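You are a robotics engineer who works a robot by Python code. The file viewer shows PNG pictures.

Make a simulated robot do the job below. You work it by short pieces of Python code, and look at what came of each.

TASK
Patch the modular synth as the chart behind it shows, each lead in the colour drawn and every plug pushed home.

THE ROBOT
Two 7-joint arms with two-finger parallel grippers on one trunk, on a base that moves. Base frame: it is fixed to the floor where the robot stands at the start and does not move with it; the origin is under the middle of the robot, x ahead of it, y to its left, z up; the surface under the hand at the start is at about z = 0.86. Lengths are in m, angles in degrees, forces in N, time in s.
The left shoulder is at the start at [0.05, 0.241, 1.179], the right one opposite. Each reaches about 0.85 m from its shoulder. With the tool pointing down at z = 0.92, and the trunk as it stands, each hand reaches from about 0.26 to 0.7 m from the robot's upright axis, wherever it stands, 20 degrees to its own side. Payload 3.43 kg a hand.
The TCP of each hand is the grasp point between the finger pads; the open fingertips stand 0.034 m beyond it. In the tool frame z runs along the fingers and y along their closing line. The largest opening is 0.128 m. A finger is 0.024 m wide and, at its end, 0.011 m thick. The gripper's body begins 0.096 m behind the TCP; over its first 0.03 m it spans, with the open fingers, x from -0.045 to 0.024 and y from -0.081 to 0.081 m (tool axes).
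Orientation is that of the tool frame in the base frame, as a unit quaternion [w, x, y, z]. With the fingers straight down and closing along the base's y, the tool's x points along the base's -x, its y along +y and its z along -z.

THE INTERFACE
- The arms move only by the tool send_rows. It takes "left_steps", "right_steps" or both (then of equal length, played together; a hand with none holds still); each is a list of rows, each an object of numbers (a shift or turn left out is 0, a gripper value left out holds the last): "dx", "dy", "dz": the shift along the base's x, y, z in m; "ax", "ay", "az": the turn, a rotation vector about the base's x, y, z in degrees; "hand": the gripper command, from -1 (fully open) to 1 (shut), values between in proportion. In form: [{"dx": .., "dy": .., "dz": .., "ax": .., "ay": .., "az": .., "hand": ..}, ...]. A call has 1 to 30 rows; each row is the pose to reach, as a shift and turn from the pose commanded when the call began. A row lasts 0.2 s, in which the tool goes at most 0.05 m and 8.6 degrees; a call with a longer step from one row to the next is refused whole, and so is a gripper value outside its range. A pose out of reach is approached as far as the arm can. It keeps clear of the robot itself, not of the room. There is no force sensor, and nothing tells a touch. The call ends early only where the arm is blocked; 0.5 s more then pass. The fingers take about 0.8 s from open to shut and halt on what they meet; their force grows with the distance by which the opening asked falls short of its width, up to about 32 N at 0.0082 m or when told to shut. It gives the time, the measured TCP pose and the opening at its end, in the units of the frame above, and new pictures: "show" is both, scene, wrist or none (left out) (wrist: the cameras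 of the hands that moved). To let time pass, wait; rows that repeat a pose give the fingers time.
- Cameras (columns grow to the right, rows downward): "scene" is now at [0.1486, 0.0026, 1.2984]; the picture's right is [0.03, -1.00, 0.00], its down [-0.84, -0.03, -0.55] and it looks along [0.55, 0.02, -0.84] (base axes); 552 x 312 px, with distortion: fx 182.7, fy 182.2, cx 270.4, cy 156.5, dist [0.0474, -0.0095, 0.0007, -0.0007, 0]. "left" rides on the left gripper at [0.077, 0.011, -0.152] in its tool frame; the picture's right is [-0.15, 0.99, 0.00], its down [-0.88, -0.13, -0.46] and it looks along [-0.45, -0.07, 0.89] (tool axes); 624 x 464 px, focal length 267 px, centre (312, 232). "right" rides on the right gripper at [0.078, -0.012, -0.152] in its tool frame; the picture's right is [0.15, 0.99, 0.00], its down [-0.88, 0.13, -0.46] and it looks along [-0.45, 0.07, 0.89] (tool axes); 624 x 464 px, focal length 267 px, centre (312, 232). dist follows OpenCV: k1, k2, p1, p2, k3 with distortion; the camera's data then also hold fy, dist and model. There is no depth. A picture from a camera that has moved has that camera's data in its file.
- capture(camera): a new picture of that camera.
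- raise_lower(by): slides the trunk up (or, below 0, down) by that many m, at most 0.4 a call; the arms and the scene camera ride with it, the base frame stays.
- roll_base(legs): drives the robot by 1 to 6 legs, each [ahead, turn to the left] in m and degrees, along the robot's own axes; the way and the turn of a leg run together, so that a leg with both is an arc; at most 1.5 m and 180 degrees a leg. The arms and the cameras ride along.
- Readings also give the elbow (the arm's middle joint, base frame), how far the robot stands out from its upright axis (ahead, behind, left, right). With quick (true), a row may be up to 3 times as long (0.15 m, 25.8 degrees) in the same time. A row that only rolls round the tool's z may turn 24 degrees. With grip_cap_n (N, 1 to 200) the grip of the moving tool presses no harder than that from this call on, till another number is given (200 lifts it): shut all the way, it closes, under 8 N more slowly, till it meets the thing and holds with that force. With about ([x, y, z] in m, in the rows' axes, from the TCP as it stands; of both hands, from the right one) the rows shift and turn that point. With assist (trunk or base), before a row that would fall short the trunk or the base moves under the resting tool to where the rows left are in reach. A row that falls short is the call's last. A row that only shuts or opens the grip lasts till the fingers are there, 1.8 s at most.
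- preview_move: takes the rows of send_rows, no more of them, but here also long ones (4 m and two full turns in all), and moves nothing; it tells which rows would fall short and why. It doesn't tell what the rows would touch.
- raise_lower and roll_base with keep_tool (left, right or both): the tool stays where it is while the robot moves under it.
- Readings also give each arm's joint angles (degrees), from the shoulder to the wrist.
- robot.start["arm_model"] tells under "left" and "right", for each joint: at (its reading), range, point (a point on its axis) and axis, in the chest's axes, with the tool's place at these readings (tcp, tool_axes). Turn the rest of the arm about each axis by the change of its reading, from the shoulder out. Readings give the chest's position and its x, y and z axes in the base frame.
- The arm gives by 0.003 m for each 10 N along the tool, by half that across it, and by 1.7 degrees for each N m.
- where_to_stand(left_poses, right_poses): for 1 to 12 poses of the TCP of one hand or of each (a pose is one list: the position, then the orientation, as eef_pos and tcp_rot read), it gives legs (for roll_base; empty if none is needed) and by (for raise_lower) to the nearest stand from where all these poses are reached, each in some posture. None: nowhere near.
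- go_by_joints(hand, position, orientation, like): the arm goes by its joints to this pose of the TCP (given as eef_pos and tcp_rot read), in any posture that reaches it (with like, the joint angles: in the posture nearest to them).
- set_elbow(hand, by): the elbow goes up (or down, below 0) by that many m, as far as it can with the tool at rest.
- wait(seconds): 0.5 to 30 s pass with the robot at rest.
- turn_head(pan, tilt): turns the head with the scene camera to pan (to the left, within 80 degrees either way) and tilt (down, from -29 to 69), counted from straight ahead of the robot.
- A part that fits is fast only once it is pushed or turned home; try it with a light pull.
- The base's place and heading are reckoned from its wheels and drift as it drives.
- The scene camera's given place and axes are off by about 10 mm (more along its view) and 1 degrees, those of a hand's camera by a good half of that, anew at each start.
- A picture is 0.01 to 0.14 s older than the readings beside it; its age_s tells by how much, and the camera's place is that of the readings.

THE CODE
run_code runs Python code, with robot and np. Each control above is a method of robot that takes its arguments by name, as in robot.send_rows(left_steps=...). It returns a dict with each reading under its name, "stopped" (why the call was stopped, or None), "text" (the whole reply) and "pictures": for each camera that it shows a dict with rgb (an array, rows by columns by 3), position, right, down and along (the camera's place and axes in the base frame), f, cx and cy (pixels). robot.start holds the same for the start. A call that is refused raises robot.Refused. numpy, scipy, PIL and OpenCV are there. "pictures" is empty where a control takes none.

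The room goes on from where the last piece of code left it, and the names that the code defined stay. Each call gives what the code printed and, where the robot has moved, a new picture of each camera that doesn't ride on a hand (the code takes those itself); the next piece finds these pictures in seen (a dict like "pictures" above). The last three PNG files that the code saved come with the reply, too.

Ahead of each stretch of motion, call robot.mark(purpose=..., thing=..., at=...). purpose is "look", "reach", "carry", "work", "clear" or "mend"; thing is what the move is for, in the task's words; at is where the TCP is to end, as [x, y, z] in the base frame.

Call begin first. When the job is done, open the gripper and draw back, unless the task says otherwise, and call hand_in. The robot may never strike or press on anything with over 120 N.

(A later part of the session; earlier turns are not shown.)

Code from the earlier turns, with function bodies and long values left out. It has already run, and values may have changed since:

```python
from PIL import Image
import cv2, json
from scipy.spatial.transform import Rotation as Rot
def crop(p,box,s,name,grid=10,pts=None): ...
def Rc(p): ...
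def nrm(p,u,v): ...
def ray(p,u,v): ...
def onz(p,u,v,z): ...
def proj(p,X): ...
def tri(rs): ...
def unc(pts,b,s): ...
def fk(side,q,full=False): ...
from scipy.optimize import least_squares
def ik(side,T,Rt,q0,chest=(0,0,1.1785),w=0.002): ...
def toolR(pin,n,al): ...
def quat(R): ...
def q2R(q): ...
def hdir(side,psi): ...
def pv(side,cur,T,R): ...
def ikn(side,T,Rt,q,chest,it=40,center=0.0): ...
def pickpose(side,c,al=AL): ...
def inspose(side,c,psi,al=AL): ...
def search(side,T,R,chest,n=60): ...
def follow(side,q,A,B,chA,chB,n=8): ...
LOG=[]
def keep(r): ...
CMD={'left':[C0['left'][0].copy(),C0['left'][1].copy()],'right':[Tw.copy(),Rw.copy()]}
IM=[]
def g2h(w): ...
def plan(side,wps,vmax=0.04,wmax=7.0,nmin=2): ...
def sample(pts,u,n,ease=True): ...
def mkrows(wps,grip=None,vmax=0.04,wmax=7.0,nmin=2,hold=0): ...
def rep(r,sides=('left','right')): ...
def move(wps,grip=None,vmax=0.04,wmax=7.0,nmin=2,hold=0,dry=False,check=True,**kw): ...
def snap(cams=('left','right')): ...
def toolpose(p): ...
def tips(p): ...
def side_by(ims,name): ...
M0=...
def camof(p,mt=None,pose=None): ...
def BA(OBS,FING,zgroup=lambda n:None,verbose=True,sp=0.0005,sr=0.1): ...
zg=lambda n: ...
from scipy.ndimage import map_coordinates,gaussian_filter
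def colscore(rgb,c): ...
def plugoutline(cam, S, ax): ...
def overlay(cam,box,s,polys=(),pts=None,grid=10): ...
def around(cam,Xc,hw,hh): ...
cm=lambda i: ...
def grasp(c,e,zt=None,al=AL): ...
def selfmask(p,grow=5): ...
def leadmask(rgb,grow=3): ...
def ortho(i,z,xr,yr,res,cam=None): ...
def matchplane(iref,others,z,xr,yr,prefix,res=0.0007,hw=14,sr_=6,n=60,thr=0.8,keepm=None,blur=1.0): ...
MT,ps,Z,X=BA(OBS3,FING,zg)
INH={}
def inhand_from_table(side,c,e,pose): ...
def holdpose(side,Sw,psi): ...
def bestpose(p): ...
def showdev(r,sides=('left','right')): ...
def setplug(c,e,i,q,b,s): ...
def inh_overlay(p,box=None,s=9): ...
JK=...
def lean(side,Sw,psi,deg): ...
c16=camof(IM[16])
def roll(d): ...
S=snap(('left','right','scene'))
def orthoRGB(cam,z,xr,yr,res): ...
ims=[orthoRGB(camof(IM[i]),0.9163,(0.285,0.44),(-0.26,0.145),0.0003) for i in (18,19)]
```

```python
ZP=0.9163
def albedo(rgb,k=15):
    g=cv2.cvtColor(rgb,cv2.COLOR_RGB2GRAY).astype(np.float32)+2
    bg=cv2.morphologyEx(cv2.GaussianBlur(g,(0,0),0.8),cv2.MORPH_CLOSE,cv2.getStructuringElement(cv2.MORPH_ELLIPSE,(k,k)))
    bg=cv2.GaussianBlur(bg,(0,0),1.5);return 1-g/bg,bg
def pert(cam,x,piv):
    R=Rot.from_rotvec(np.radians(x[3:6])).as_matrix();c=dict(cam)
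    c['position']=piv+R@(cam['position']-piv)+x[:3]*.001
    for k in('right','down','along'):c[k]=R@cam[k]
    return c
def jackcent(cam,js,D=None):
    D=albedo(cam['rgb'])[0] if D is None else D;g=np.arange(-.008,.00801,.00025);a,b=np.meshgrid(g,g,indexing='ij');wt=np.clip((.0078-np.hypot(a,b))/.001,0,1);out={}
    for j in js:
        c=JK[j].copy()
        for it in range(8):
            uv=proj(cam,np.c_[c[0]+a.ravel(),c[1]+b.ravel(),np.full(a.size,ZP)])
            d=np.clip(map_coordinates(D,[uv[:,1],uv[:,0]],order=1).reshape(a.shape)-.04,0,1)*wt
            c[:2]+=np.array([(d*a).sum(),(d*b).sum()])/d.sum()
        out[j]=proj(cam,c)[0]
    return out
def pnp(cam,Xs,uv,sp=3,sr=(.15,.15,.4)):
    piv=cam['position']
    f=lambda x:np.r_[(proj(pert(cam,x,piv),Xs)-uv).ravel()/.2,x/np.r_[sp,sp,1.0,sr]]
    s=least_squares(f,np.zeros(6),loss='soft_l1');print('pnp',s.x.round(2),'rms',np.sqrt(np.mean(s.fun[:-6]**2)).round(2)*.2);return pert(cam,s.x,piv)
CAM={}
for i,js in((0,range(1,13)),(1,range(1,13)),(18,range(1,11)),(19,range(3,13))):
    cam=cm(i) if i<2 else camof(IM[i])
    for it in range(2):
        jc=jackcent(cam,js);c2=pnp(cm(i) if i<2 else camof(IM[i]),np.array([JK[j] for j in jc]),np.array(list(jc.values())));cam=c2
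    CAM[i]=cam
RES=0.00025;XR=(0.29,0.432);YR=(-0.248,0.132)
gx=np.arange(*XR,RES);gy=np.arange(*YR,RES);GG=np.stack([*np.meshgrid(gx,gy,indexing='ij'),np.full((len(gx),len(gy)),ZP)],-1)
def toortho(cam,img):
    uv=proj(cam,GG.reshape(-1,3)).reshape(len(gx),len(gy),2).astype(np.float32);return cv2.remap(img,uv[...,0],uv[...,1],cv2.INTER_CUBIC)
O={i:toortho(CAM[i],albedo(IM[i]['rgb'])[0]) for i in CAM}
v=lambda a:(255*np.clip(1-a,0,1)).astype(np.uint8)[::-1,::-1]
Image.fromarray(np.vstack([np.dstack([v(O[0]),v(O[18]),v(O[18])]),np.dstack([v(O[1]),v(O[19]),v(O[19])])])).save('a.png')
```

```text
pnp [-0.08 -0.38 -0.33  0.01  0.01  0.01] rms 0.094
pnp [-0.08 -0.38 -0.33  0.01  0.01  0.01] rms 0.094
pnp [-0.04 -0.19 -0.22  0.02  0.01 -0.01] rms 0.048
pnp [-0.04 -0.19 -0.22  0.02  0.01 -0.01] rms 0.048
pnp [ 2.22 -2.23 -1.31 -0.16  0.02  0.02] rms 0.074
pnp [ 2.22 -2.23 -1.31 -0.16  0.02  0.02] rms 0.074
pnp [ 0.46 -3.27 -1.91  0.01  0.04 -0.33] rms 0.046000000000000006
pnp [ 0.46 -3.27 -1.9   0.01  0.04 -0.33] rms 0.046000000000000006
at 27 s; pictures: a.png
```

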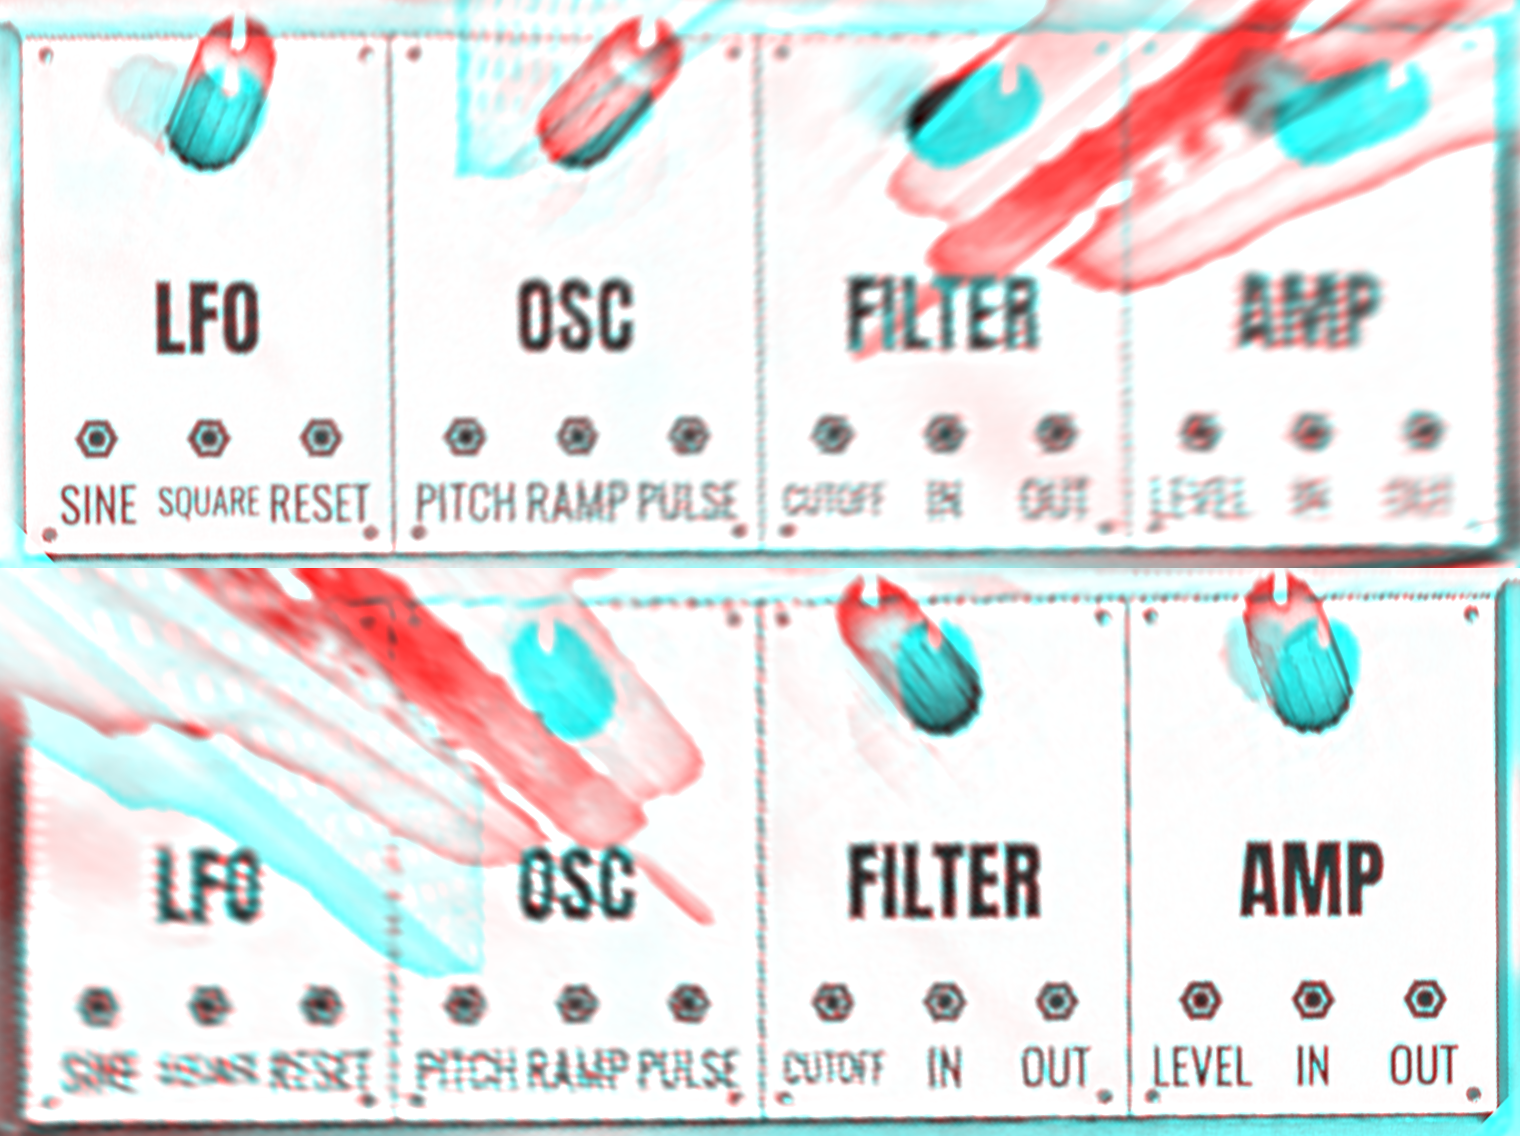

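```python
REF=np.where(GG[...,1]>-0.0585,O[18],O[19]);REF=np.clip(REF-0.02,0,1)
RM=(GG[...,0]>0.3)&(GG[...,0]<0.366)&(GG[...,1]<0.121)&(GG[...,1]>-0.238)
REF=(REF*((GG[...,0]>0.2965)&(GG[...,0]<0.374)&(GG[...,1]<0.124)&(GG[...,1]>-0.241))).astype(np.float32)
def Hof(cam,ss=1):
    K=np.array([[cam['f'],0,cam['cx']],[0,cam['f'],cam['cy']],[0,0,1]]);Rw_=np.array([cam['right'],cam['down'],cam['along']])
    A=np.array([[0,RES,XR[0]],[RES,0,YR[0]],[0,0,ZP]])-np.outer(cam['position'],[0,0,1])
    return np.array([[ss,0,(ss-1)/2],[0,ss,(ss-1)/2],[0,0,1]])@K@Rw_@A
def render(cam,img=None,ss=4):
    a=cv2.warpPerspective(REF if img is None else img,Hof(cam,ss),(624*ss,464*ss),flags=cv2.INTER_LINEAR)
    return cv2.resize(a,(624,464),interpolation=cv2.INTER_AREA)
def toolfrom(cam,side):
    R=np.array([cam['right'],cam['down'],cam['along']]).T@MT[side][1].T;return cam['position']-R@MT[side][0],R
def hullmask(m,cam,pts):
    pts=np.array(pts);pts=pts[(pts-cam['position'])@cam['along']>0.01]
    if len(pts)>2: cv2.fillConvexPoly(m,cv2.convexHull(np.clip(proj(cam,pts),-5000,5000).astype(np.int32)),1)
SEAT=set();DRIFT=np.zeros(3)
def locate(p,verbose=True,skip=()):
    side=p['cam'];c0=camof(p);c0['position']=c0['position']+DRIFT;D,bg=albedo(p['rgb']);piv=c0['position']
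    oth='left' if side=='right' else 'right';m=np.zeros(D.shape,np.uint8);To,Ro=np.array(p['rd'][oth+'_eef_pos'])+DRIFT,q2R(p['rd'][oth+'_tcp_rot'])
    hullmask(m,c0,[To+Ro@np.array([x,y,z]) for x in(-.015,.015) for y in(-.026,.026) for z in(.037,-.1)])
    for j in SEAT|set(skip): hullmask(m,c0,[JK[j]+[x,y,z] for x in(-.006,.006) for y in(-.006,.006) for z in(0,.04)])
    for s_,(T_,R_) in((side,(p['cmd'][0]+DRIFT,p['cmd'][1])),(oth,(To,Ro))):
        if INH.get(s_) is not None:
            for pl in plugoutline(c0,T_+R_@INH[s_][0],R_@INH[s_][1]):cv2.fillConvexPoly(m,pl.astype(np.int32),1)
    bad=selfmask(p,6)|leadmask(p['rgb'],3)|(cv2.dilate(m,np.ones((9,9),np.uint8))>0)
    x=np.zeros(6);pri=np.array([4,4,2,.2,.2,.5])
    for sg,nit in((3,4),(1.5,3),(0.7,4)):
        cam=pert(c0,x,piv);use=(render(cam,RM.astype(np.float32),1)>.99)&~bad;w_=(~bad).astype(np.float32)
        bl=lambda a:cv2.GaussianBlur(a*w_,(0,0),sg)
        Db=bl(np.clip(D-0.02,0,1));vv,uu=np.nonzero(use)
        Hi=np.linalg.inv(Hof(cam));g=Hi@np.vstack([uu,vv,np.ones(len(uu))]);Xw=np.c_[XR[0]+RES*g[1]/g[2],YR[0]+RES*g[0]/g[2],np.full(len(uu),ZP)]
        for it in range(nit):
            cam=pert(c0,x,piv);M=bl(render(cam));gy_,gx_=np.gradient(M);u0=proj(cam,Xw)
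            Jm=np.array([-(lambda d:gx_[vv,uu]*d[:,0]+gy_[vv,uu]*d[:,1])((proj(pert(c0,x+.01*e,piv),Xw)-u0)/.01) for e in np.eye(6)]).T
            mm=M[vv,uu];dd=Db[vv,uu];k=(mm@dd)/(mm@mm);e=dd-k*mm;w=1/(1+(e/.06)**2);Jm*=k;sig=0.04*(1+2*sg)
            A=(Jm.T*w)@Jm/sig**2+np.diag(1/pri**2);x=x+np.linalg.solve(A,(Jm.T*w)@e/sig**2-x/pri**2)
    cam=pert(c0,x,piv);p['loc']=cam;T_,R_=toolfrom(cam,side);p['tl']=(T_,R_)
    if verbose:print('loc',p['id'],side,'tool-cmd mm',((T_-p['cmd'][0])*1e3).round(2),'deg',x[3:].round(2),'ncc',np.corrcoef(mm,dd)[0,1].round(3),'n',len(mm))
    return cam
def plugworld(p):
    T_,R_=p['tl'];s,a=INH[p['cam']];return T_+R_@s,R_@a
def stereo(pl,pr,name='a.png',s=10,jacks=()):
    ims=[];info=[]
    for own,oth in((pl,pr),(pr,pl)):
        if INH.get(own['cam']) is None: continue
        Sw,aw=plugworld(own)
        for v_ in(own,oth):
            b=around(v_['loc'],Sw-aw*.006,20,36);th=np.linspace(0,2*np.pi,24)
            po=plugoutline(v_['loc'],Sw,aw)+[proj(v_['loc'],JK[j]+r_*np.c_[np.cos(th),np.sin(th),0*th]) for j in jacks for r_ in(.0021,)]
            ims.append(overlay(v_['loc'],b,s,po));info.append(b)
    side_by(ims,name);print('boxes',info);return info
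DRIFT=np.array([0.001,-0.0025,-0.001])
for i in(18,19):locate(IM[i])
stereo(IM[18],IM[19])
```

```text
loc 18 left tool-cmd mm [ 2.28 -2.33 -0.98] deg [-0.2   0.03 -0.  ] ncc 0.995 n 17337
loc 19 right tool-cmd mm [ 1.13 -3.79 -1.94] deg [ 0.02  0.04 -0.32] ncc 0.997 n 17440
boxes [(281, 168, 321, 240), (358, 204, 398, 276), (288, 167, 328, 239), (215, 201, 255, 273)]
at 27 s; pictures: a.png
```

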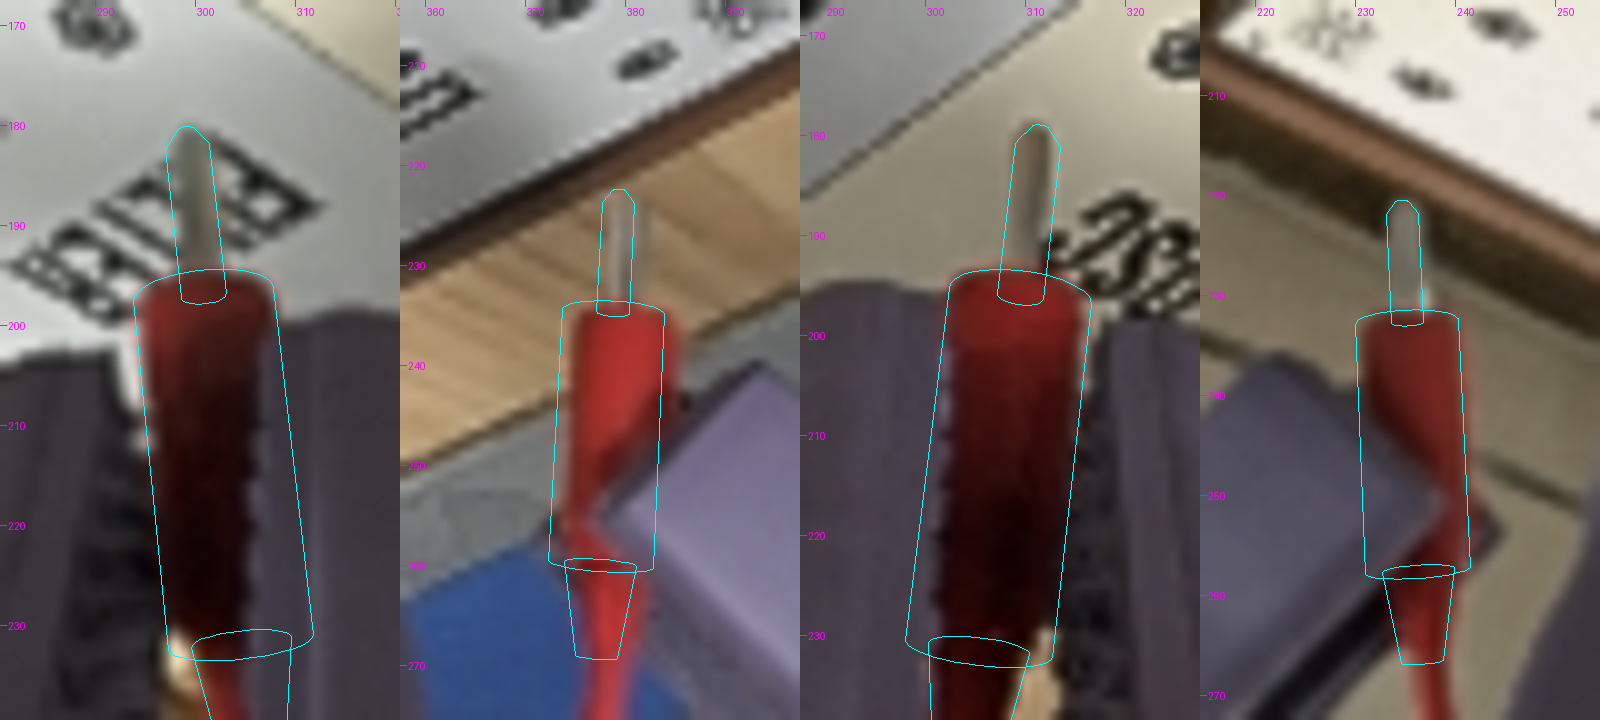

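```python
def adjust(own,oth,do,dt):
    # do, dt: seen minus drawn, in px: (columns at the pin, columns at the relief's end, rows at the shoulder)
    side=own['cam'];T_,R_=own['tl'];s,a=INH[side];n=np.cross([0,1,0],a);n/=np.linalg.norm(n);yv=np.array([0,1.,0])
    def mk(x):
        a2=a+np.radians(x[3])*n+np.radians(x[4])*yv;return s+x[:3]*.001,a2/np.linalg.norm(a2)
    def meas(x,v_):
        s2,a2=mk(x);q=proj(v_['loc'],[T_+R_@(s2+k*a2) for k in(.010,-.037,0)]);return q
    def f(x):
        o=[]
        for v_,d in((own,do),(oth,dt)):
            if d is None:continue
            q0=meas(np.zeros(5),v_);q=meas(x,v_)-q0;sl=(q0[1,0]-q0[0,0])/(q0[1,1]-q0[0,1])
            for k,val in enumerate((q[0,0]-sl*q[0,1],q[1,0]-sl*q[1,1],q[2,1])):
                if d[k] is not None:o.append((val-d[k])/(.2 if k<2 or v_ is own else .5))
        return np.r_[o,x/[3,1,3,3,.5]]
    x=least_squares(f,np.zeros(5)).x;INH[side]=mk(x);print(side,'adj',x.round(2),INH[side],'alpha',np.degrees(np.arcsin(INH[side][1][2])).round(1))
adjust(IM[18],IM[19],(.2,None,.3),(1.3,2.0,.5));adjust(IM[19],IM[18],(-.15,None,.1),(.3,.6,.3))
ERR={p['cam']:(p['tl'][0]-p['cmd'][0],p['tl'][1]@p['cmd'][1].T) for p in(IM[18],IM[19])}
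def at_jack(side,j,hgt,psi):
    # commanded pose that puts the plug's shoulder hgt above jack j
    T,R=holdpose(side,JK[j]+[0,0,hgt],psi);return T-ERR[side][0],ERR[side][1].T@R
wl=[at_jack('left',5,0.021,45)];wr=[at_jack('right',8,0.021,45)]
robot.mark(purpose='carry',thing='red lead to OSC RAMP and FILTER IN',at=wr[-1][0].tolist())
r=move({'left':wl,'right':wr},vmax=0.018,wmax=4)
S=snap(('left','right','scene'));print(r['left_elbow'],r['right_elbow'])
for s in('left','right'):locate(S[s])
stereo(S['left'],S['right'],jacks=(5,8))
side_by([crop(S['left'],(0,0,624,400),1,None,0),crop(S['right'],(0,0,624,400),1,None,0)],'b.png')
```

```text
left adj [ 0.43  0.27 -1.84 -0.89  0.06] (array([0.0103, 0.0003, 0.0447]), array([0.7559, 0.0011, 0.6547])) alpha 40.9
right adj [-0.23 -0.12  0.27  0.4   0.03] (array([ 0.0084, -0.0001,  0.0449]), array([0.7705, 0.0005, 0.6374])) alpha 39.6
left pos [0.2998 0.0079 0.9751] err mm [-1.5 -1.  -0.3] rot err [-0.52  0.04  0.2 ] w 0.0099 q [93.4, 38.4, -104.5, 118.5, 45.8, -41.9, 57.4]
right pos [ 0.302  -0.1233  0.9717] err mm [ 0.5 -2.1 -2.6] rot err [ 0.06 -0.05 -0.24] w 0.0098 q [97.4, 59.9, -111.1, 122.4, 57.4, -29.5, 35.9]
t 29.3 stopped None base [-0.1997, 0.0026, 0.1] chest [-0.2002, -0.0004, 1.1838]
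ids {'left': 21, 'right': 22, 'scene': 23}
[0.1039, 0.418, 1.1921] [0.0184, -0.5002, 1.1985]
loc 21 left tool-cmd mm [ 1.48 -2.62 -1.55] deg [-0.38 -0.07 -0.04] ncc 0.973 n 17760
loc 22 right tool-cmd mm [ 0.77 -3.75 -3.58] deg [-0.    0.05 -0.37] ncc 0.989 n 17645
boxes [(281, 168, 321, 240), (346, 197, 386, 269), (288, 167, 328, 239), (228, 196, 268, 268)]
at 30 s; pictures: scene, a.png, b.png
```

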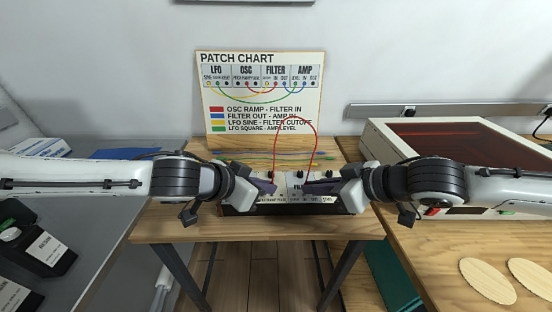

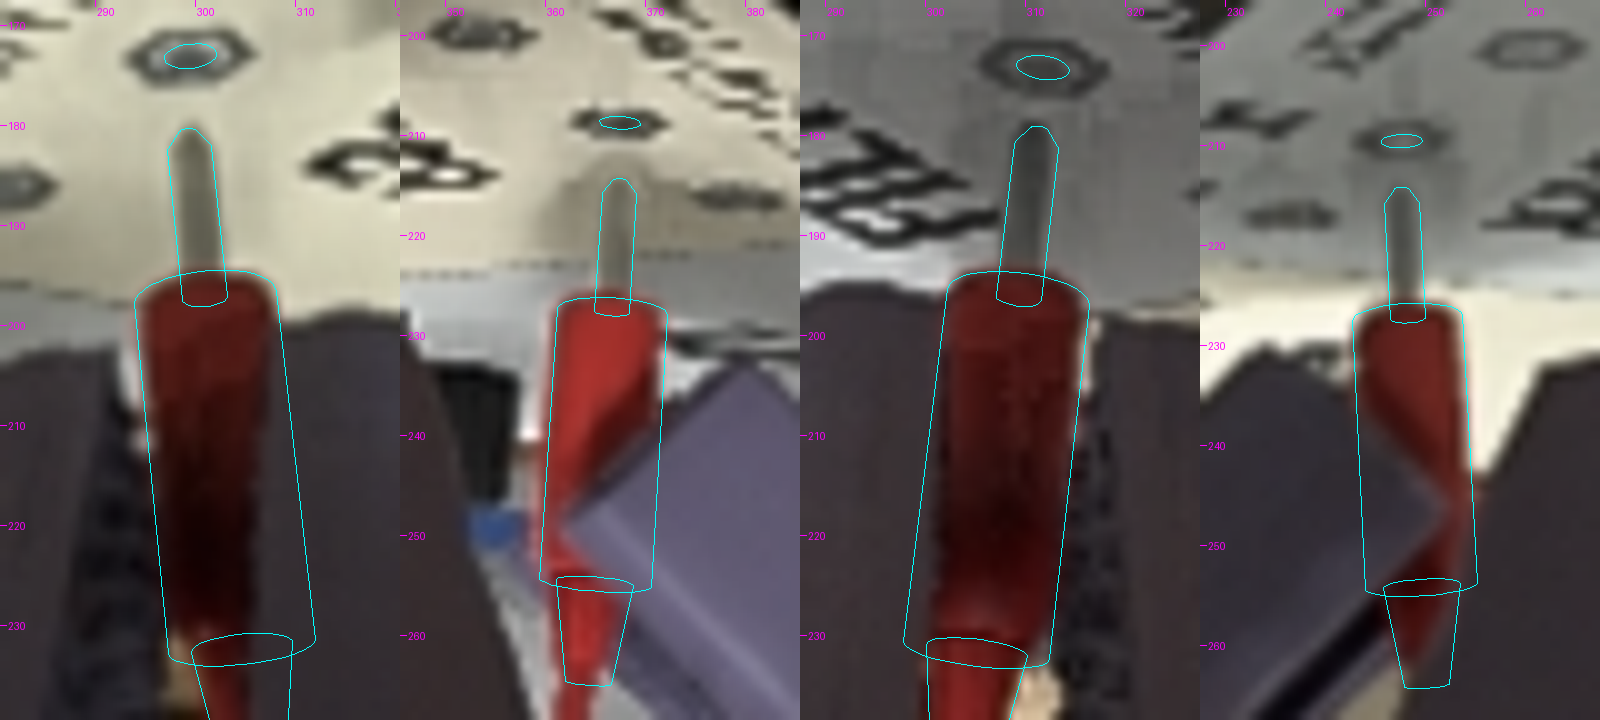

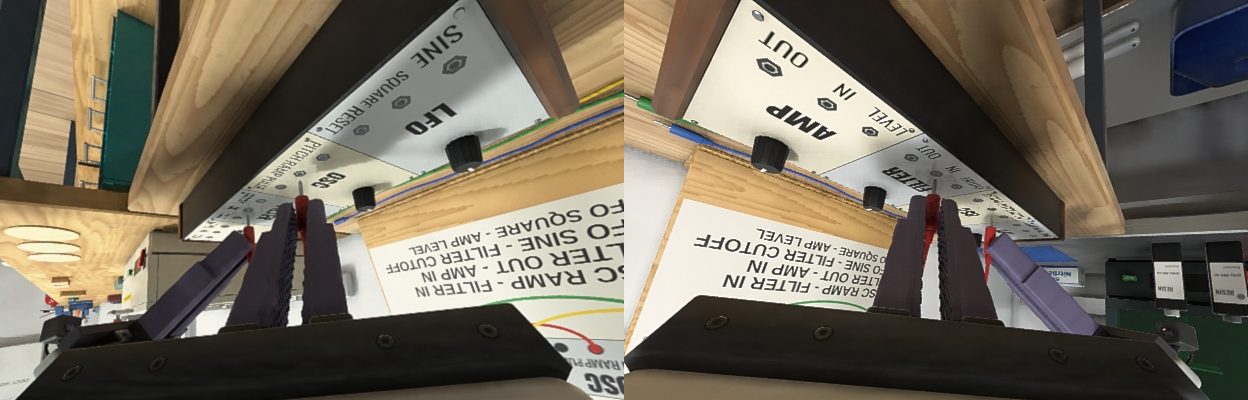

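```python
adjust(S['left'],S['right'],(0,None,0),(-.55,-1.1,-.4));adjust(S['right'],S['left'],(0,None,0),(.05,.0,0))
def status(S,jl,jr):
    for s,j in(('left',jl),('right',jr)):
        if j is None or INH.get(s) is None: continue
        p=S[s];Sw,aw=plugworld(p);print(s,'J',j,'shoulder mm',((Sw-JK[j])*1e3).round(2),'tip',((Sw+aw*.014-JK[j])*1e3).round(2),'tilt deg',np.degrees(aw[:2]).round(2))
def seterr(S):
    for s in('left','right'):
        if s in S:p=S[s];ERR[s]=(p['tl'][0]-p['cmd'][0],p['tl'][1]@p['cmd'][1].T)
status(S,5,8);seterr(S)
robot.mark(purpose='work',thing='red plugs into OSC RAMP and FILTER IN',at=at_jack('right',8,0,45)[0].tolist())
r=move({'left':[at_jack('left',5,0.017,45),at_jack('left',5,0.010,45)],'right':[at_jack('right',8,0.017,45),at_jack('right',8,0.010,45)]},vmax=0.003)
S=snap(('left','right'))
for s in('left','right'):locate(S[s])
status(S,5,8);stereo(S['left'],S['right'],jacks=(5,8))
```

```text
left adj [-0.25 -0.06  0.72  0.64 -0.01] (array([0.0101, 0.0002, 0.0454]), array([0.7632, 0.001 , 0.6462])) alpha 40.3
right adj [-0.02  0.    0.04 -0.06  0.  ] (array([ 0.0084, -0.0001,  0.0449]), array([0.7698, 0.0005, 0.6383])) alpha 39.7
left J 5 shoulder mm [-0.28 -0.96 20.24] tip [-0.37 -0.9   6.24] tilt deg [-0.35  0.27]
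right J 8 shoulder mm [-0.31  0.04 19.33] tip [-0.3   0.04  5.33] tilt deg [0.04 0.02]
left pos [0.3016 0.0081 0.9661] err mm [ 0.3 -1.9  1.2] rot err [-0.57 -0.35 -0.12] w 0.0099 q [91.3, 38.8, -104.5, 118.4, 42.5, -41.3, 58.2]
right pos [ 0.3022 -0.1236  0.9641] err mm [ 0.4 -2.4 -0.9] rot err [ 0.36  0.03 -0.16] w 0.0098 q [96.2, 59.9, -111.2, 121.8, 56.4, -28.4, 36.0]
t 31.0 stopped None base [-0.1997, 0.0026, 0.1] chest [-0.2006, -0.0005, 1.1838]
ids {'left': 24, 'right': 25}
loc 24 left tool-cmd mm [ 1.33 -2.86 -0.8 ] deg [-0.44 -0.35 -0.22] ncc 0.968 n 15429
loc 25 right tool-cmd mm [ 0.9  -4.13 -1.  ] deg [ 0.29  0.02 -0.27] ncc 0.988 n 16084
left J 5 shoulder mm [-0.04 -0.33 10.87] tip [ 0.03 -0.35 -3.13] tilt deg [ 0.28 -0.06]
right J 8 shoulder mm [ 0.11 -0.16 12.7 ] tip [ 0.12 -0.09 -1.3 ] tilt deg [0.03 0.29]
boxes [(281, 168, 321, 240), (346, 194, 386, 266), (288, 167, 328, 239), (228, 199, 268, 271)]
at 31 s; pictures: scene, a.png
```

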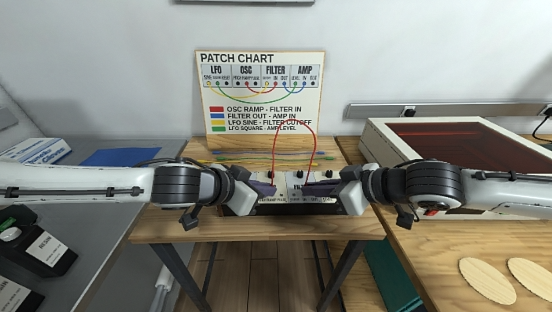

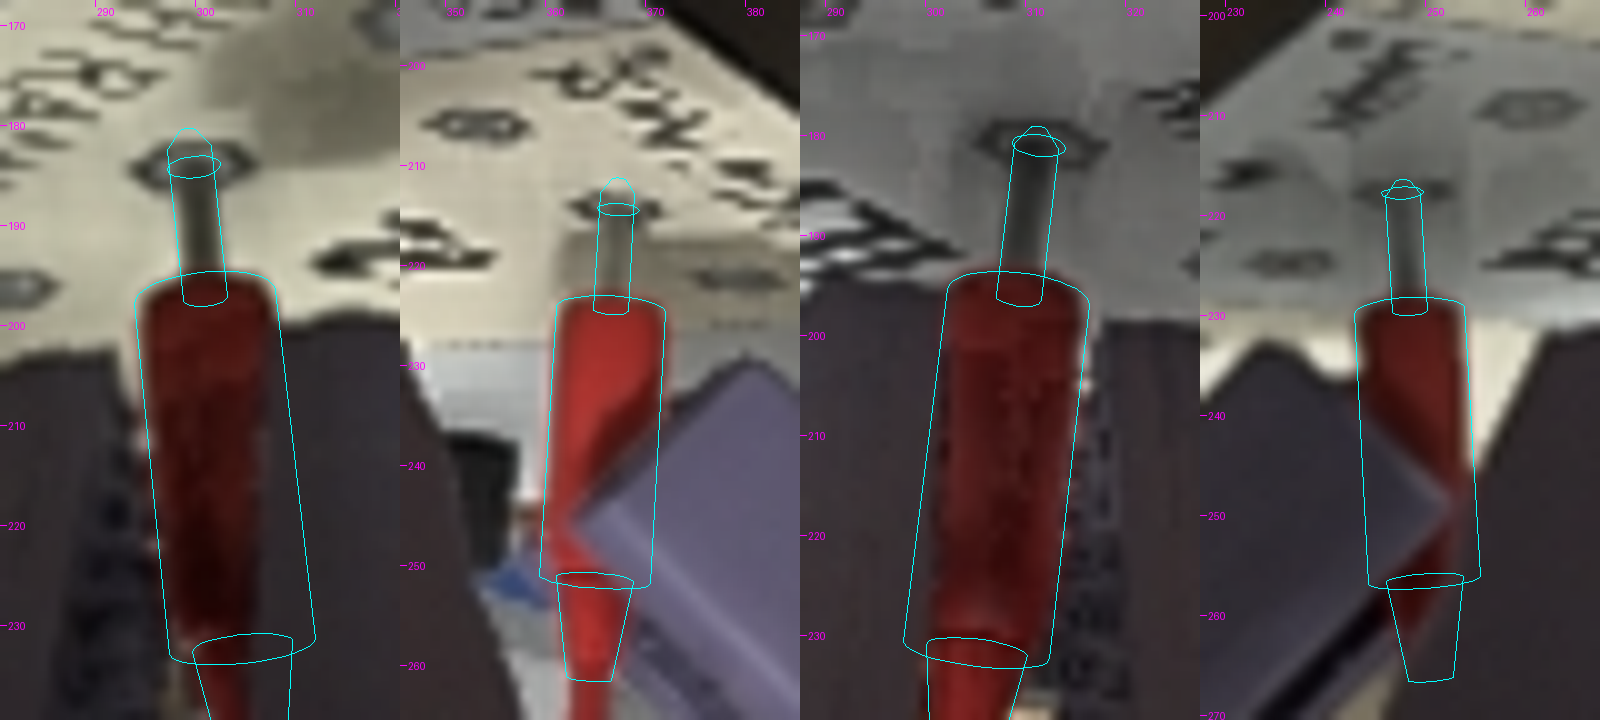

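```python
def fkw(s,r):
    T,R=fk(s,r[s+'_joint angles']);return T,R
def devs(r,cmd=None):
    for s in('left','right'):
        T,R=fkw(s,r);c=(cmd or CMD)[s]
        print('  ',s,'FK+chest-CMD',((T+r['chest position']-c[0])*1e3).round(1),'eef-CMD',((r[s+'_eef_pos']-c[0])*1e3).round(1),'deg',np.degrees(Rot.from_matrix(R@c[1].T).as_rotvec()).round(2),r['chest position'],r['trunk travel left (down, up)'])
for a,b in((18,19),(21,22),(24,25)):
    devs(IM[a]['rd'],{'left':IM[a]['cmd'],'right':IM[b]['cmd']});print(IM[a]['age_s'],IM[b]['age_s'],(IM[a]['position']-camof(IM[a],M0)['position'])*1e3,(IM[b]['position']-camof(IM[b],M0)['position'])*1e3)
S=snap(('left','right'))
for s in('left','right'):locate(S[s])
status(S,5,8)
```

```text
left FK+chest-CMD [-0.1 -1.9  1. ] eef-CMD [ 0.6 -1.4  1.3] deg [-0.25 -0.06  0.15] [-0.1999, -0.0003, 1.1817] [-0.352, 0.049]
   right FK+chest-CMD [-0.3 -3.1 -0.6] eef-CMD [ 0.9 -1.4 -0.9] deg [ 0.05 -0.01 -0.31] [-0.1999, -0.0003, 1.1817] [-0.352, 0.049]
0.031 0.039 [ 0.7598 -2.5274 -1.9127] [-0.9932 -1.8968 -1.8617]
   left FK+chest-CMD [-0.7 -2.8  0.2] eef-CMD [-1.5 -1.  -0.3] deg [-0.45  0.04  0.  ] [-0.2002, -0.0004, 1.1838] [-0.352, 0.049]
   right FK+chest-CMD [-0.1 -2.4 -2.1] eef-CMD [ 0.5 -2.1 -2.6] deg [-0.01  0.08 -0.26] [-0.2002, -0.0004, 1.1838] [-0.352, 0.049]
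0.029 0.047 [ 0.9739 -2.007  -1.7474] [-1.8247 -0.9319 -2.8115]
   left FK+chest-CMD [-0.5 -2.7  1. ] eef-CMD [ 0.3 -1.9  1.2] deg [-0.52 -0.27 -0.1 ] [-0.2006, -0.0005, 1.1838] [-0.352, 0.049]
   right FK+chest-CMD [-0.  -3.1  0.5] eef-CMD [ 0.4 -2.4 -0.9] deg [ 0.36  0.07 -0.21] [-0.2006, -0.0005, 1.1838] [-0.352, 0.049]
0.024 0.042 [ 0.6411 -2.1811 -1.9282] [-1.4239 -1.0978  0.4808]
ids {'left': 26, 'right': 27}
loc 26 left tool-cmd mm [ 1.33 -2.85 -0.8 ] deg [-0.44 -0.35 -0.22] ncc 0.968 n 15430
loc 27 right tool-cmd mm [ 0.91 -4.13 -0.99] deg [ 0.29  0.02 -0.27] ncc 0.988 n 16086
left J 5 shoulder mm [-0.04 -0.33 10.87] tip [ 0.03 -0.34 -3.13] tilt deg [ 0.28 -0.06]
right J 8 shoulder mm [ 0.11 -0.16 12.7 ] tip [ 0.12 -0.09 -1.3 ] tilt deg [0.03 0.3 ]
at 31 s; pictures: none, as the robot has not moved
```

```python
def shift(s,d): return (CMD[s][0]+np.array(d),CMD[s][1])
r=move({s:[shift(s,[0,0,-0.005])] for s in CMD},vmax=0.003);devs(r)
S=snap(('left','right'))
for s in('left','right'):locate(S[s])
status(S,5,8);stereo(S['left'],S['right'],jacks=(5,8))
```

```text
left pos [0.3021 0.0079 0.9621] err mm [ 0.8 -2.1  2.2] rot err [-0.57 -0.35 -0.12] w 0.0099 q [90.6, 38.7, -104.6, 118.1, 41.8, -40.9, 58.2]
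right pos [ 0.3017 -0.1221  0.9599] err mm [-0.1 -0.9 -0.1] rot err [ 0.4  -0.07 -0.18] w 0.0098 q [95.2, 59.8, -111.0, 121.6, 55.1, -28.1, 36.6]
t 31.8 stopped None base [-0.1997, 0.0026, 0.1] chest [-0.1999, 0.0001, 1.1835]
   left FK+chest-CMD [ 0.1 -2.9  1.1] eef-CMD [ 0.8 -2.1  2.2] deg [-0.59 -0.23 -0.32] [-0.1999, 0.0001, 1.1835] [-0.352, 0.049]
   right FK+chest-CMD [ 0.7 -2.2  0.6] eef-CMD [-0.1 -0.9 -0.1] deg [ 0.4  -0.01 -0.2 ] [-0.1999, 0.0001, 1.1835] [-0.352, 0.049]
ids {'left': 28, 'right': 29}
loc 28 left tool-cmd mm [ 1.37 -2.79  0.07] deg [-0.48 -0.38 -0.32] ncc 0.966 n 14443
loc 29 right tool-cmd mm [ 0.71 -3.65 -0.35] deg [ 0.4  -0.05 -0.28] ncc 0.987 n 15102
left J 5 shoulder mm [-0.02 -0.32  6.76] tip [ 0.06 -0.35 -7.24] tilt deg [ 0.3 -0.1]
right J 8 shoulder mm [-0.04  0.38  8.41] tip [-0.02  0.48 -5.59] tilt deg [0.1 0.4]
boxes [(281, 168, 321, 240), (345, 194, 385, 266), (288, 167, 328, 239), (228, 198, 268, 270)]
at 32 s; pictures: scene, a.png
```

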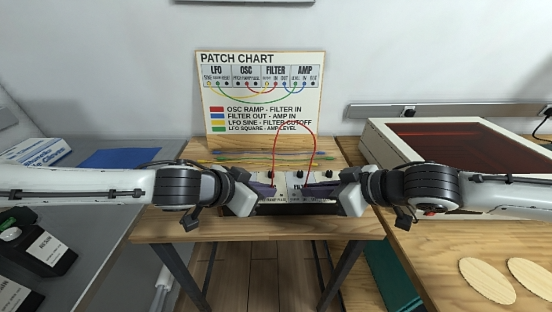

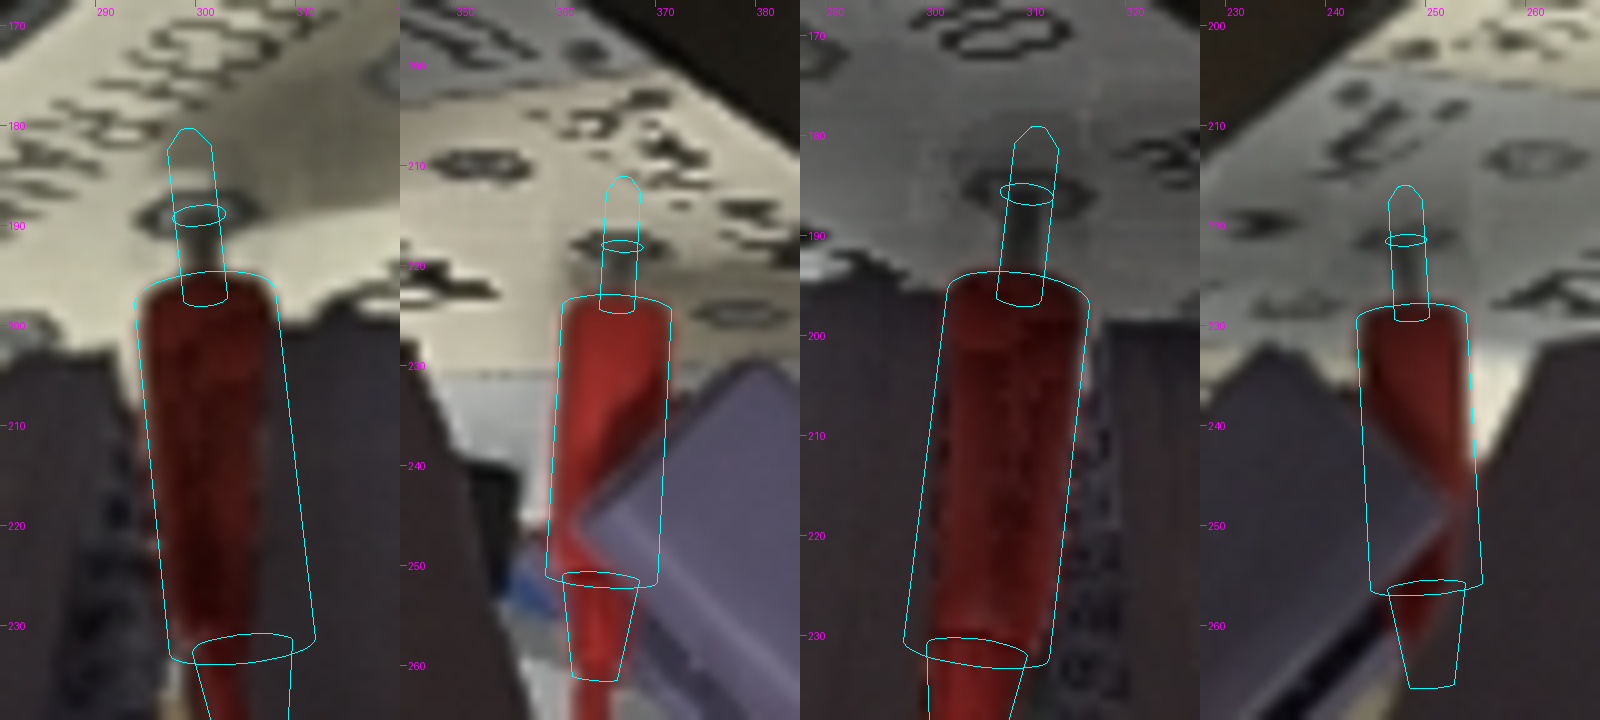

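```python
r=move({'left':[shift('left',[0,0.0002,-0.0068-0.0035]+0.0004*hdir('left',45))],'right':[shift('right',[0,-0.0002,-0.0084-0.0035]+0.0004*hdir('right',45))]},vmax=0.004);devs(r)
S=snap(('left','right'))
for s in('left','right'):locate(S[s])
status(S,5,8);stereo(S['left'],S['right'],jacks=(5,8))
```

```text
left pos [0.3005 0.0098 0.955 ] err mm [-1.1 -0.1  5.4] rot err [-0.83 -0.85 -0.3 ] w 0.0099 q [89.0, 39.0, -104.5, 117.9, 39.5, -40.4, 58.6]
right pos [ 0.3016 -0.1238  0.951 ] err mm [-0.5 -2.7  2.9] rot err [ 0.49 -0.7  -0.38] w 0.0098 q [92.7, 59.8, -110.2, 121.4, 51.2, -27.6, 38.6]
t 33.1 stopped None base [-0.1997, 0.0026, 0.1] chest [-0.2012, -0.0014, 1.1837]
   left FK+chest-CMD [-0.9 -3.3  4.6] eef-CMD [-1.1 -0.1  5.4] deg [-0.84 -0.71 -0.41] [-0.2012, -0.0014, 1.1837] [-0.352, 0.049]
   right FK+chest-CMD [-0.6 -3.6  3.9] eef-CMD [-0.5 -2.7  2.9] deg [ 0.52 -0.6  -0.33] [-0.2012, -0.0014, 1.1837] [-0.352, 0.049]
ids {'left': 30, 'right': 31}
loc 30 left tool-cmd mm [ 0.75 -2.32  4.23] deg [-0.84 -0.86 -0.46] ncc 0.969 n 12776
loc 31 right tool-cmd mm [-0.13 -3.75  3.22] deg [ 0.52 -0.67 -0.38] ncc 0.986 n 12819
left J 5 shoulder mm [-0.09 -0.23  0.93] tip [  0.11  -0.34 -13.07] tilt deg [ 0.79 -0.47]
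right J 8 shoulder mm [-0.18  0.39  0.35] tip [ -0.01   0.52 -13.65] tilt deg [0.72 0.52]
boxes [(281, 168, 321, 240), (345, 196, 385, 268), (288, 167, 328, 239), (228, 196, 268, 268)]
at 33 s; pictures: scene, a.png
```

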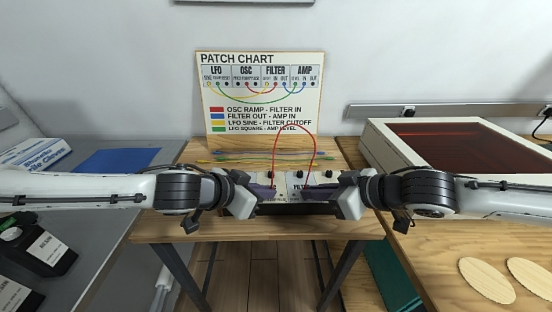

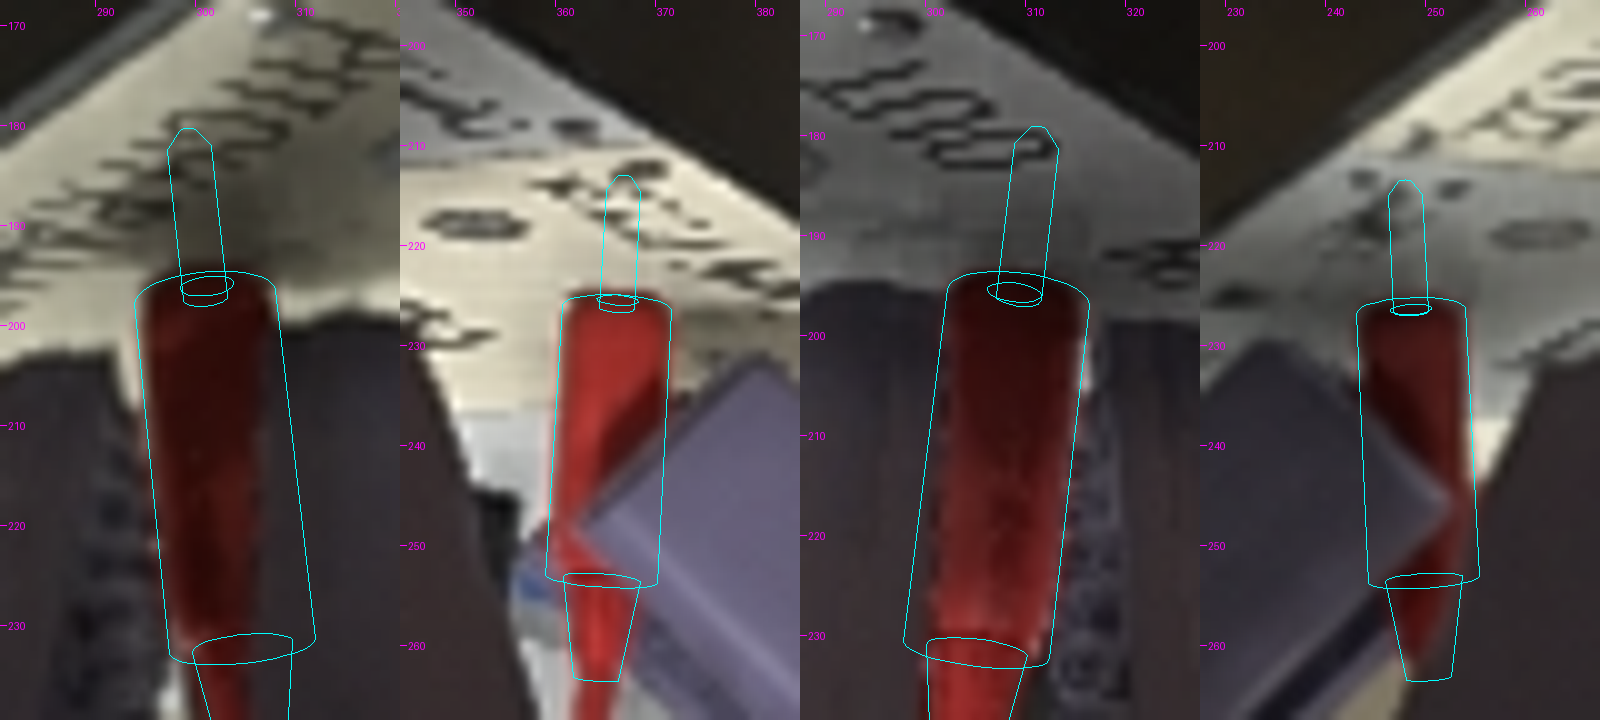

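```python
r=move({s:[shift(s,[0,0,-0.002])] for s in CMD},vmax=0.004);devs(r)
S=snap(('left','right'))
for s in('left','right'):locate(S[s])
status(S,5,8);stereo(S['left'],S['right'],jacks=(5,8))
```

```text
left pos [0.3016 0.0085 0.954 ] err mm [ 0.  -1.4  6.4] rot err [-0.87 -0.94 -0.28] w 0.0099 q [88.8, 39.0, -104.4, 117.8, 39.3, -40.3, 58.7]
right pos [ 0.3016 -0.1239  0.9509] err mm [-0.5 -2.8  4.8] rot err [ 0.81 -0.78 -0.09] w 0.0098 q [92.6, 59.9, -110.3, 121.2, 51.4, -27.2, 38.3]
t 33.7 stopped None base [-0.1997, 0.0026, 0.1] chest [-0.2016, -0.0013, 1.1838]
   left FK+chest-CMD [-0.8 -3.4  6.4] eef-CMD [ 0.  -1.4  6.4] deg [-0.99 -0.73 -0.36] [-0.2016, -0.0013, 1.1838] [-0.352, 0.049]
   right FK+chest-CMD [-0.6 -4.3  5.1] eef-CMD [-0.5 -2.8  4.8] deg [ 0.68 -0.56 -0.3 ] [-0.2016, -0.0013, 1.1838] [-0.352, 0.049]
ids {'left': 32, 'right': 33}
loc 32 left tool-cmd mm [ 0.7  -2.27  5.42] deg [-0.88 -0.89 -0.47] ncc 0.966 n 12602
loc 33 right tool-cmd mm [-0.15 -3.86  5.16] deg [ 0.62 -0.72 -0.29] ncc 0.982 n 12868
left J 5 shoulder mm [-0.12 -0.2   0.14] tip [  0.08  -0.33 -13.85] tilt deg [ 0.82 -0.51]
right J 8 shoulder mm [-0.2   0.38  0.34] tip [ -0.01   0.53 -13.65] tilt deg [0.77 0.62]
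boxes [(281, 168, 321, 240), (345, 195, 385, 267), (288, 167, 328, 239), (228, 196, 268, 268)]
at 34 s; pictures: scene, a.png
```

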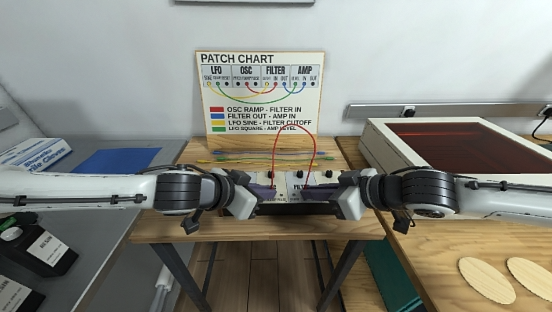

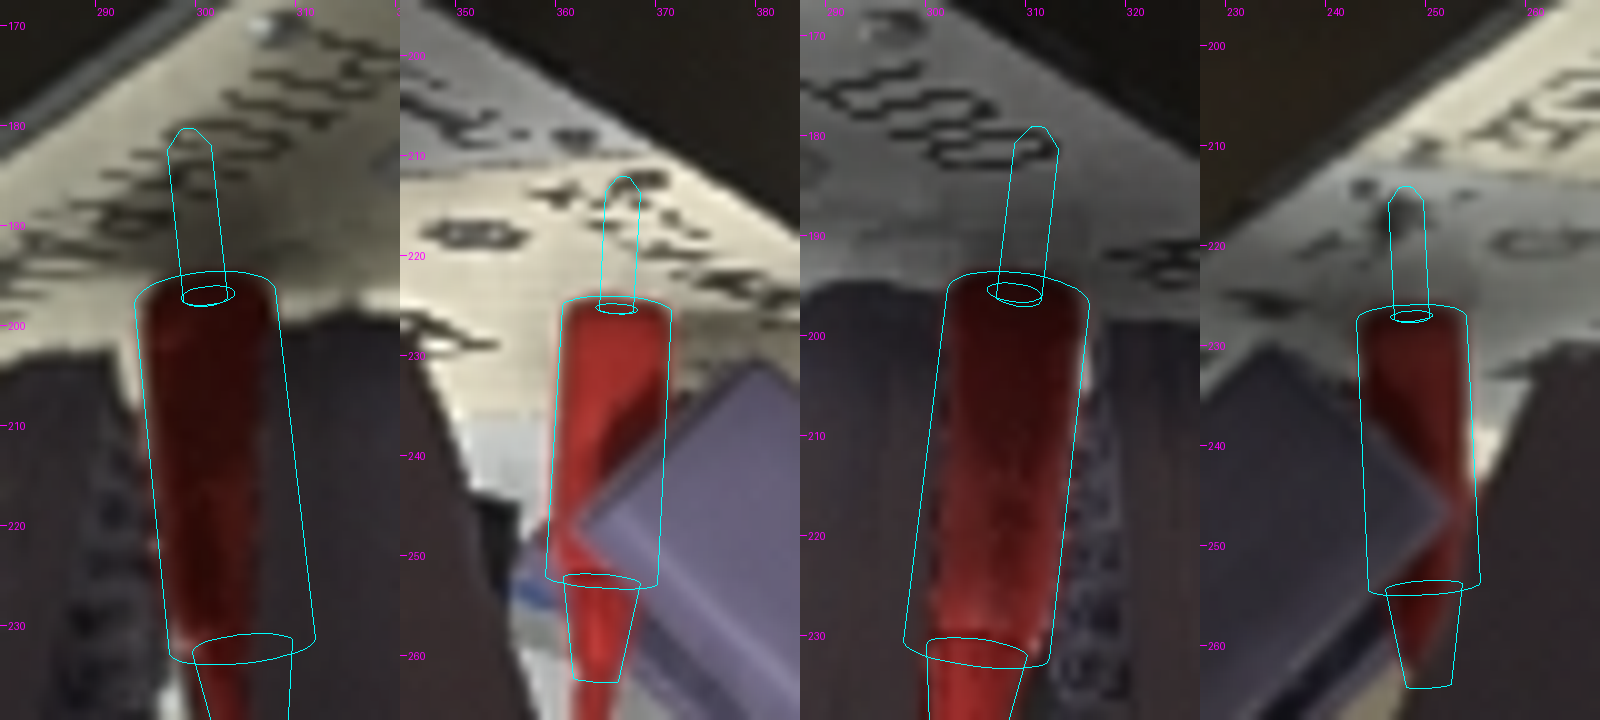

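```python
r=move({'left':[shift('left',[0,0,0.0080])],'right':[shift('right',[0,0,0.0083])]},vmax=0.004);devs(r)
S=snap(('left','right'))
for s in('left','right'):locate(S[s])
status(S,5,8);stereo(S['left'],S['right'],jacks=(5,8))
```

```text
left pos [0.3013 0.0077 0.9557] err mm [-0.3 -2.2  0.1] rot err [-0.65 -0.15 -0.04] w 0.0099 q [89.7, 38.7, -104.5, 117.8, 41.3, -40.9, 58.1]
right pos [ 0.3021 -0.1237  0.9513] err mm [-0.  -2.6 -3.1] rot err [ 0.31 -0.11 -0.22] w 0.0098 q [93.5, 59.8, -110.5, 121.4, 53.2, -27.9, 37.4]
t 34.5 stopped None base [-0.1996, 0.0026, 0.1] chest [-0.1989, 0.0005, 1.1831]
   left FK+chest-CMD [ 0.8 -1.5 -0.5] eef-CMD [-0.3 -2.2  0.1] deg [-0.48  0.01 -0.21] [-0.1989, 0.0005, 1.1831] [-0.352, 0.049]
   right FK+chest-CMD [ 0.8 -2.3 -1.6] eef-CMD [-0.  -2.6 -3.1] deg [ 0.36 -0.01 -0.27] [-0.1989, 0.0005, 1.1831] [-0.352, 0.049]
ids {'left': 34, 'right': 35}
loc 34 left tool-cmd mm [ 1.39 -2.65 -2.14] deg [-0.42 -0.01 -0.33] ncc 0.969 n 12964
loc 35 right tool-cmd mm [ 0.44 -3.67 -2.76] deg [ 0.33  0.02 -0.29] ncc 0.987 n 13034
left J 5 shoulder mm [ 0.05 -0.24  0.11] tip [  0.03  -0.25 -13.89] tilt deg [-0.06 -0.04]
right J 8 shoulder mm [-0.07  0.4   0.35] tip [ -0.06   0.48 -13.65] tilt deg [0.03 0.33]
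boxes [(281, 168, 321, 240), (345, 195, 385, 267), (288, 167, 328, 239), (228, 197, 268, 269)]
at 35 s; pictures: scene, a.png
```

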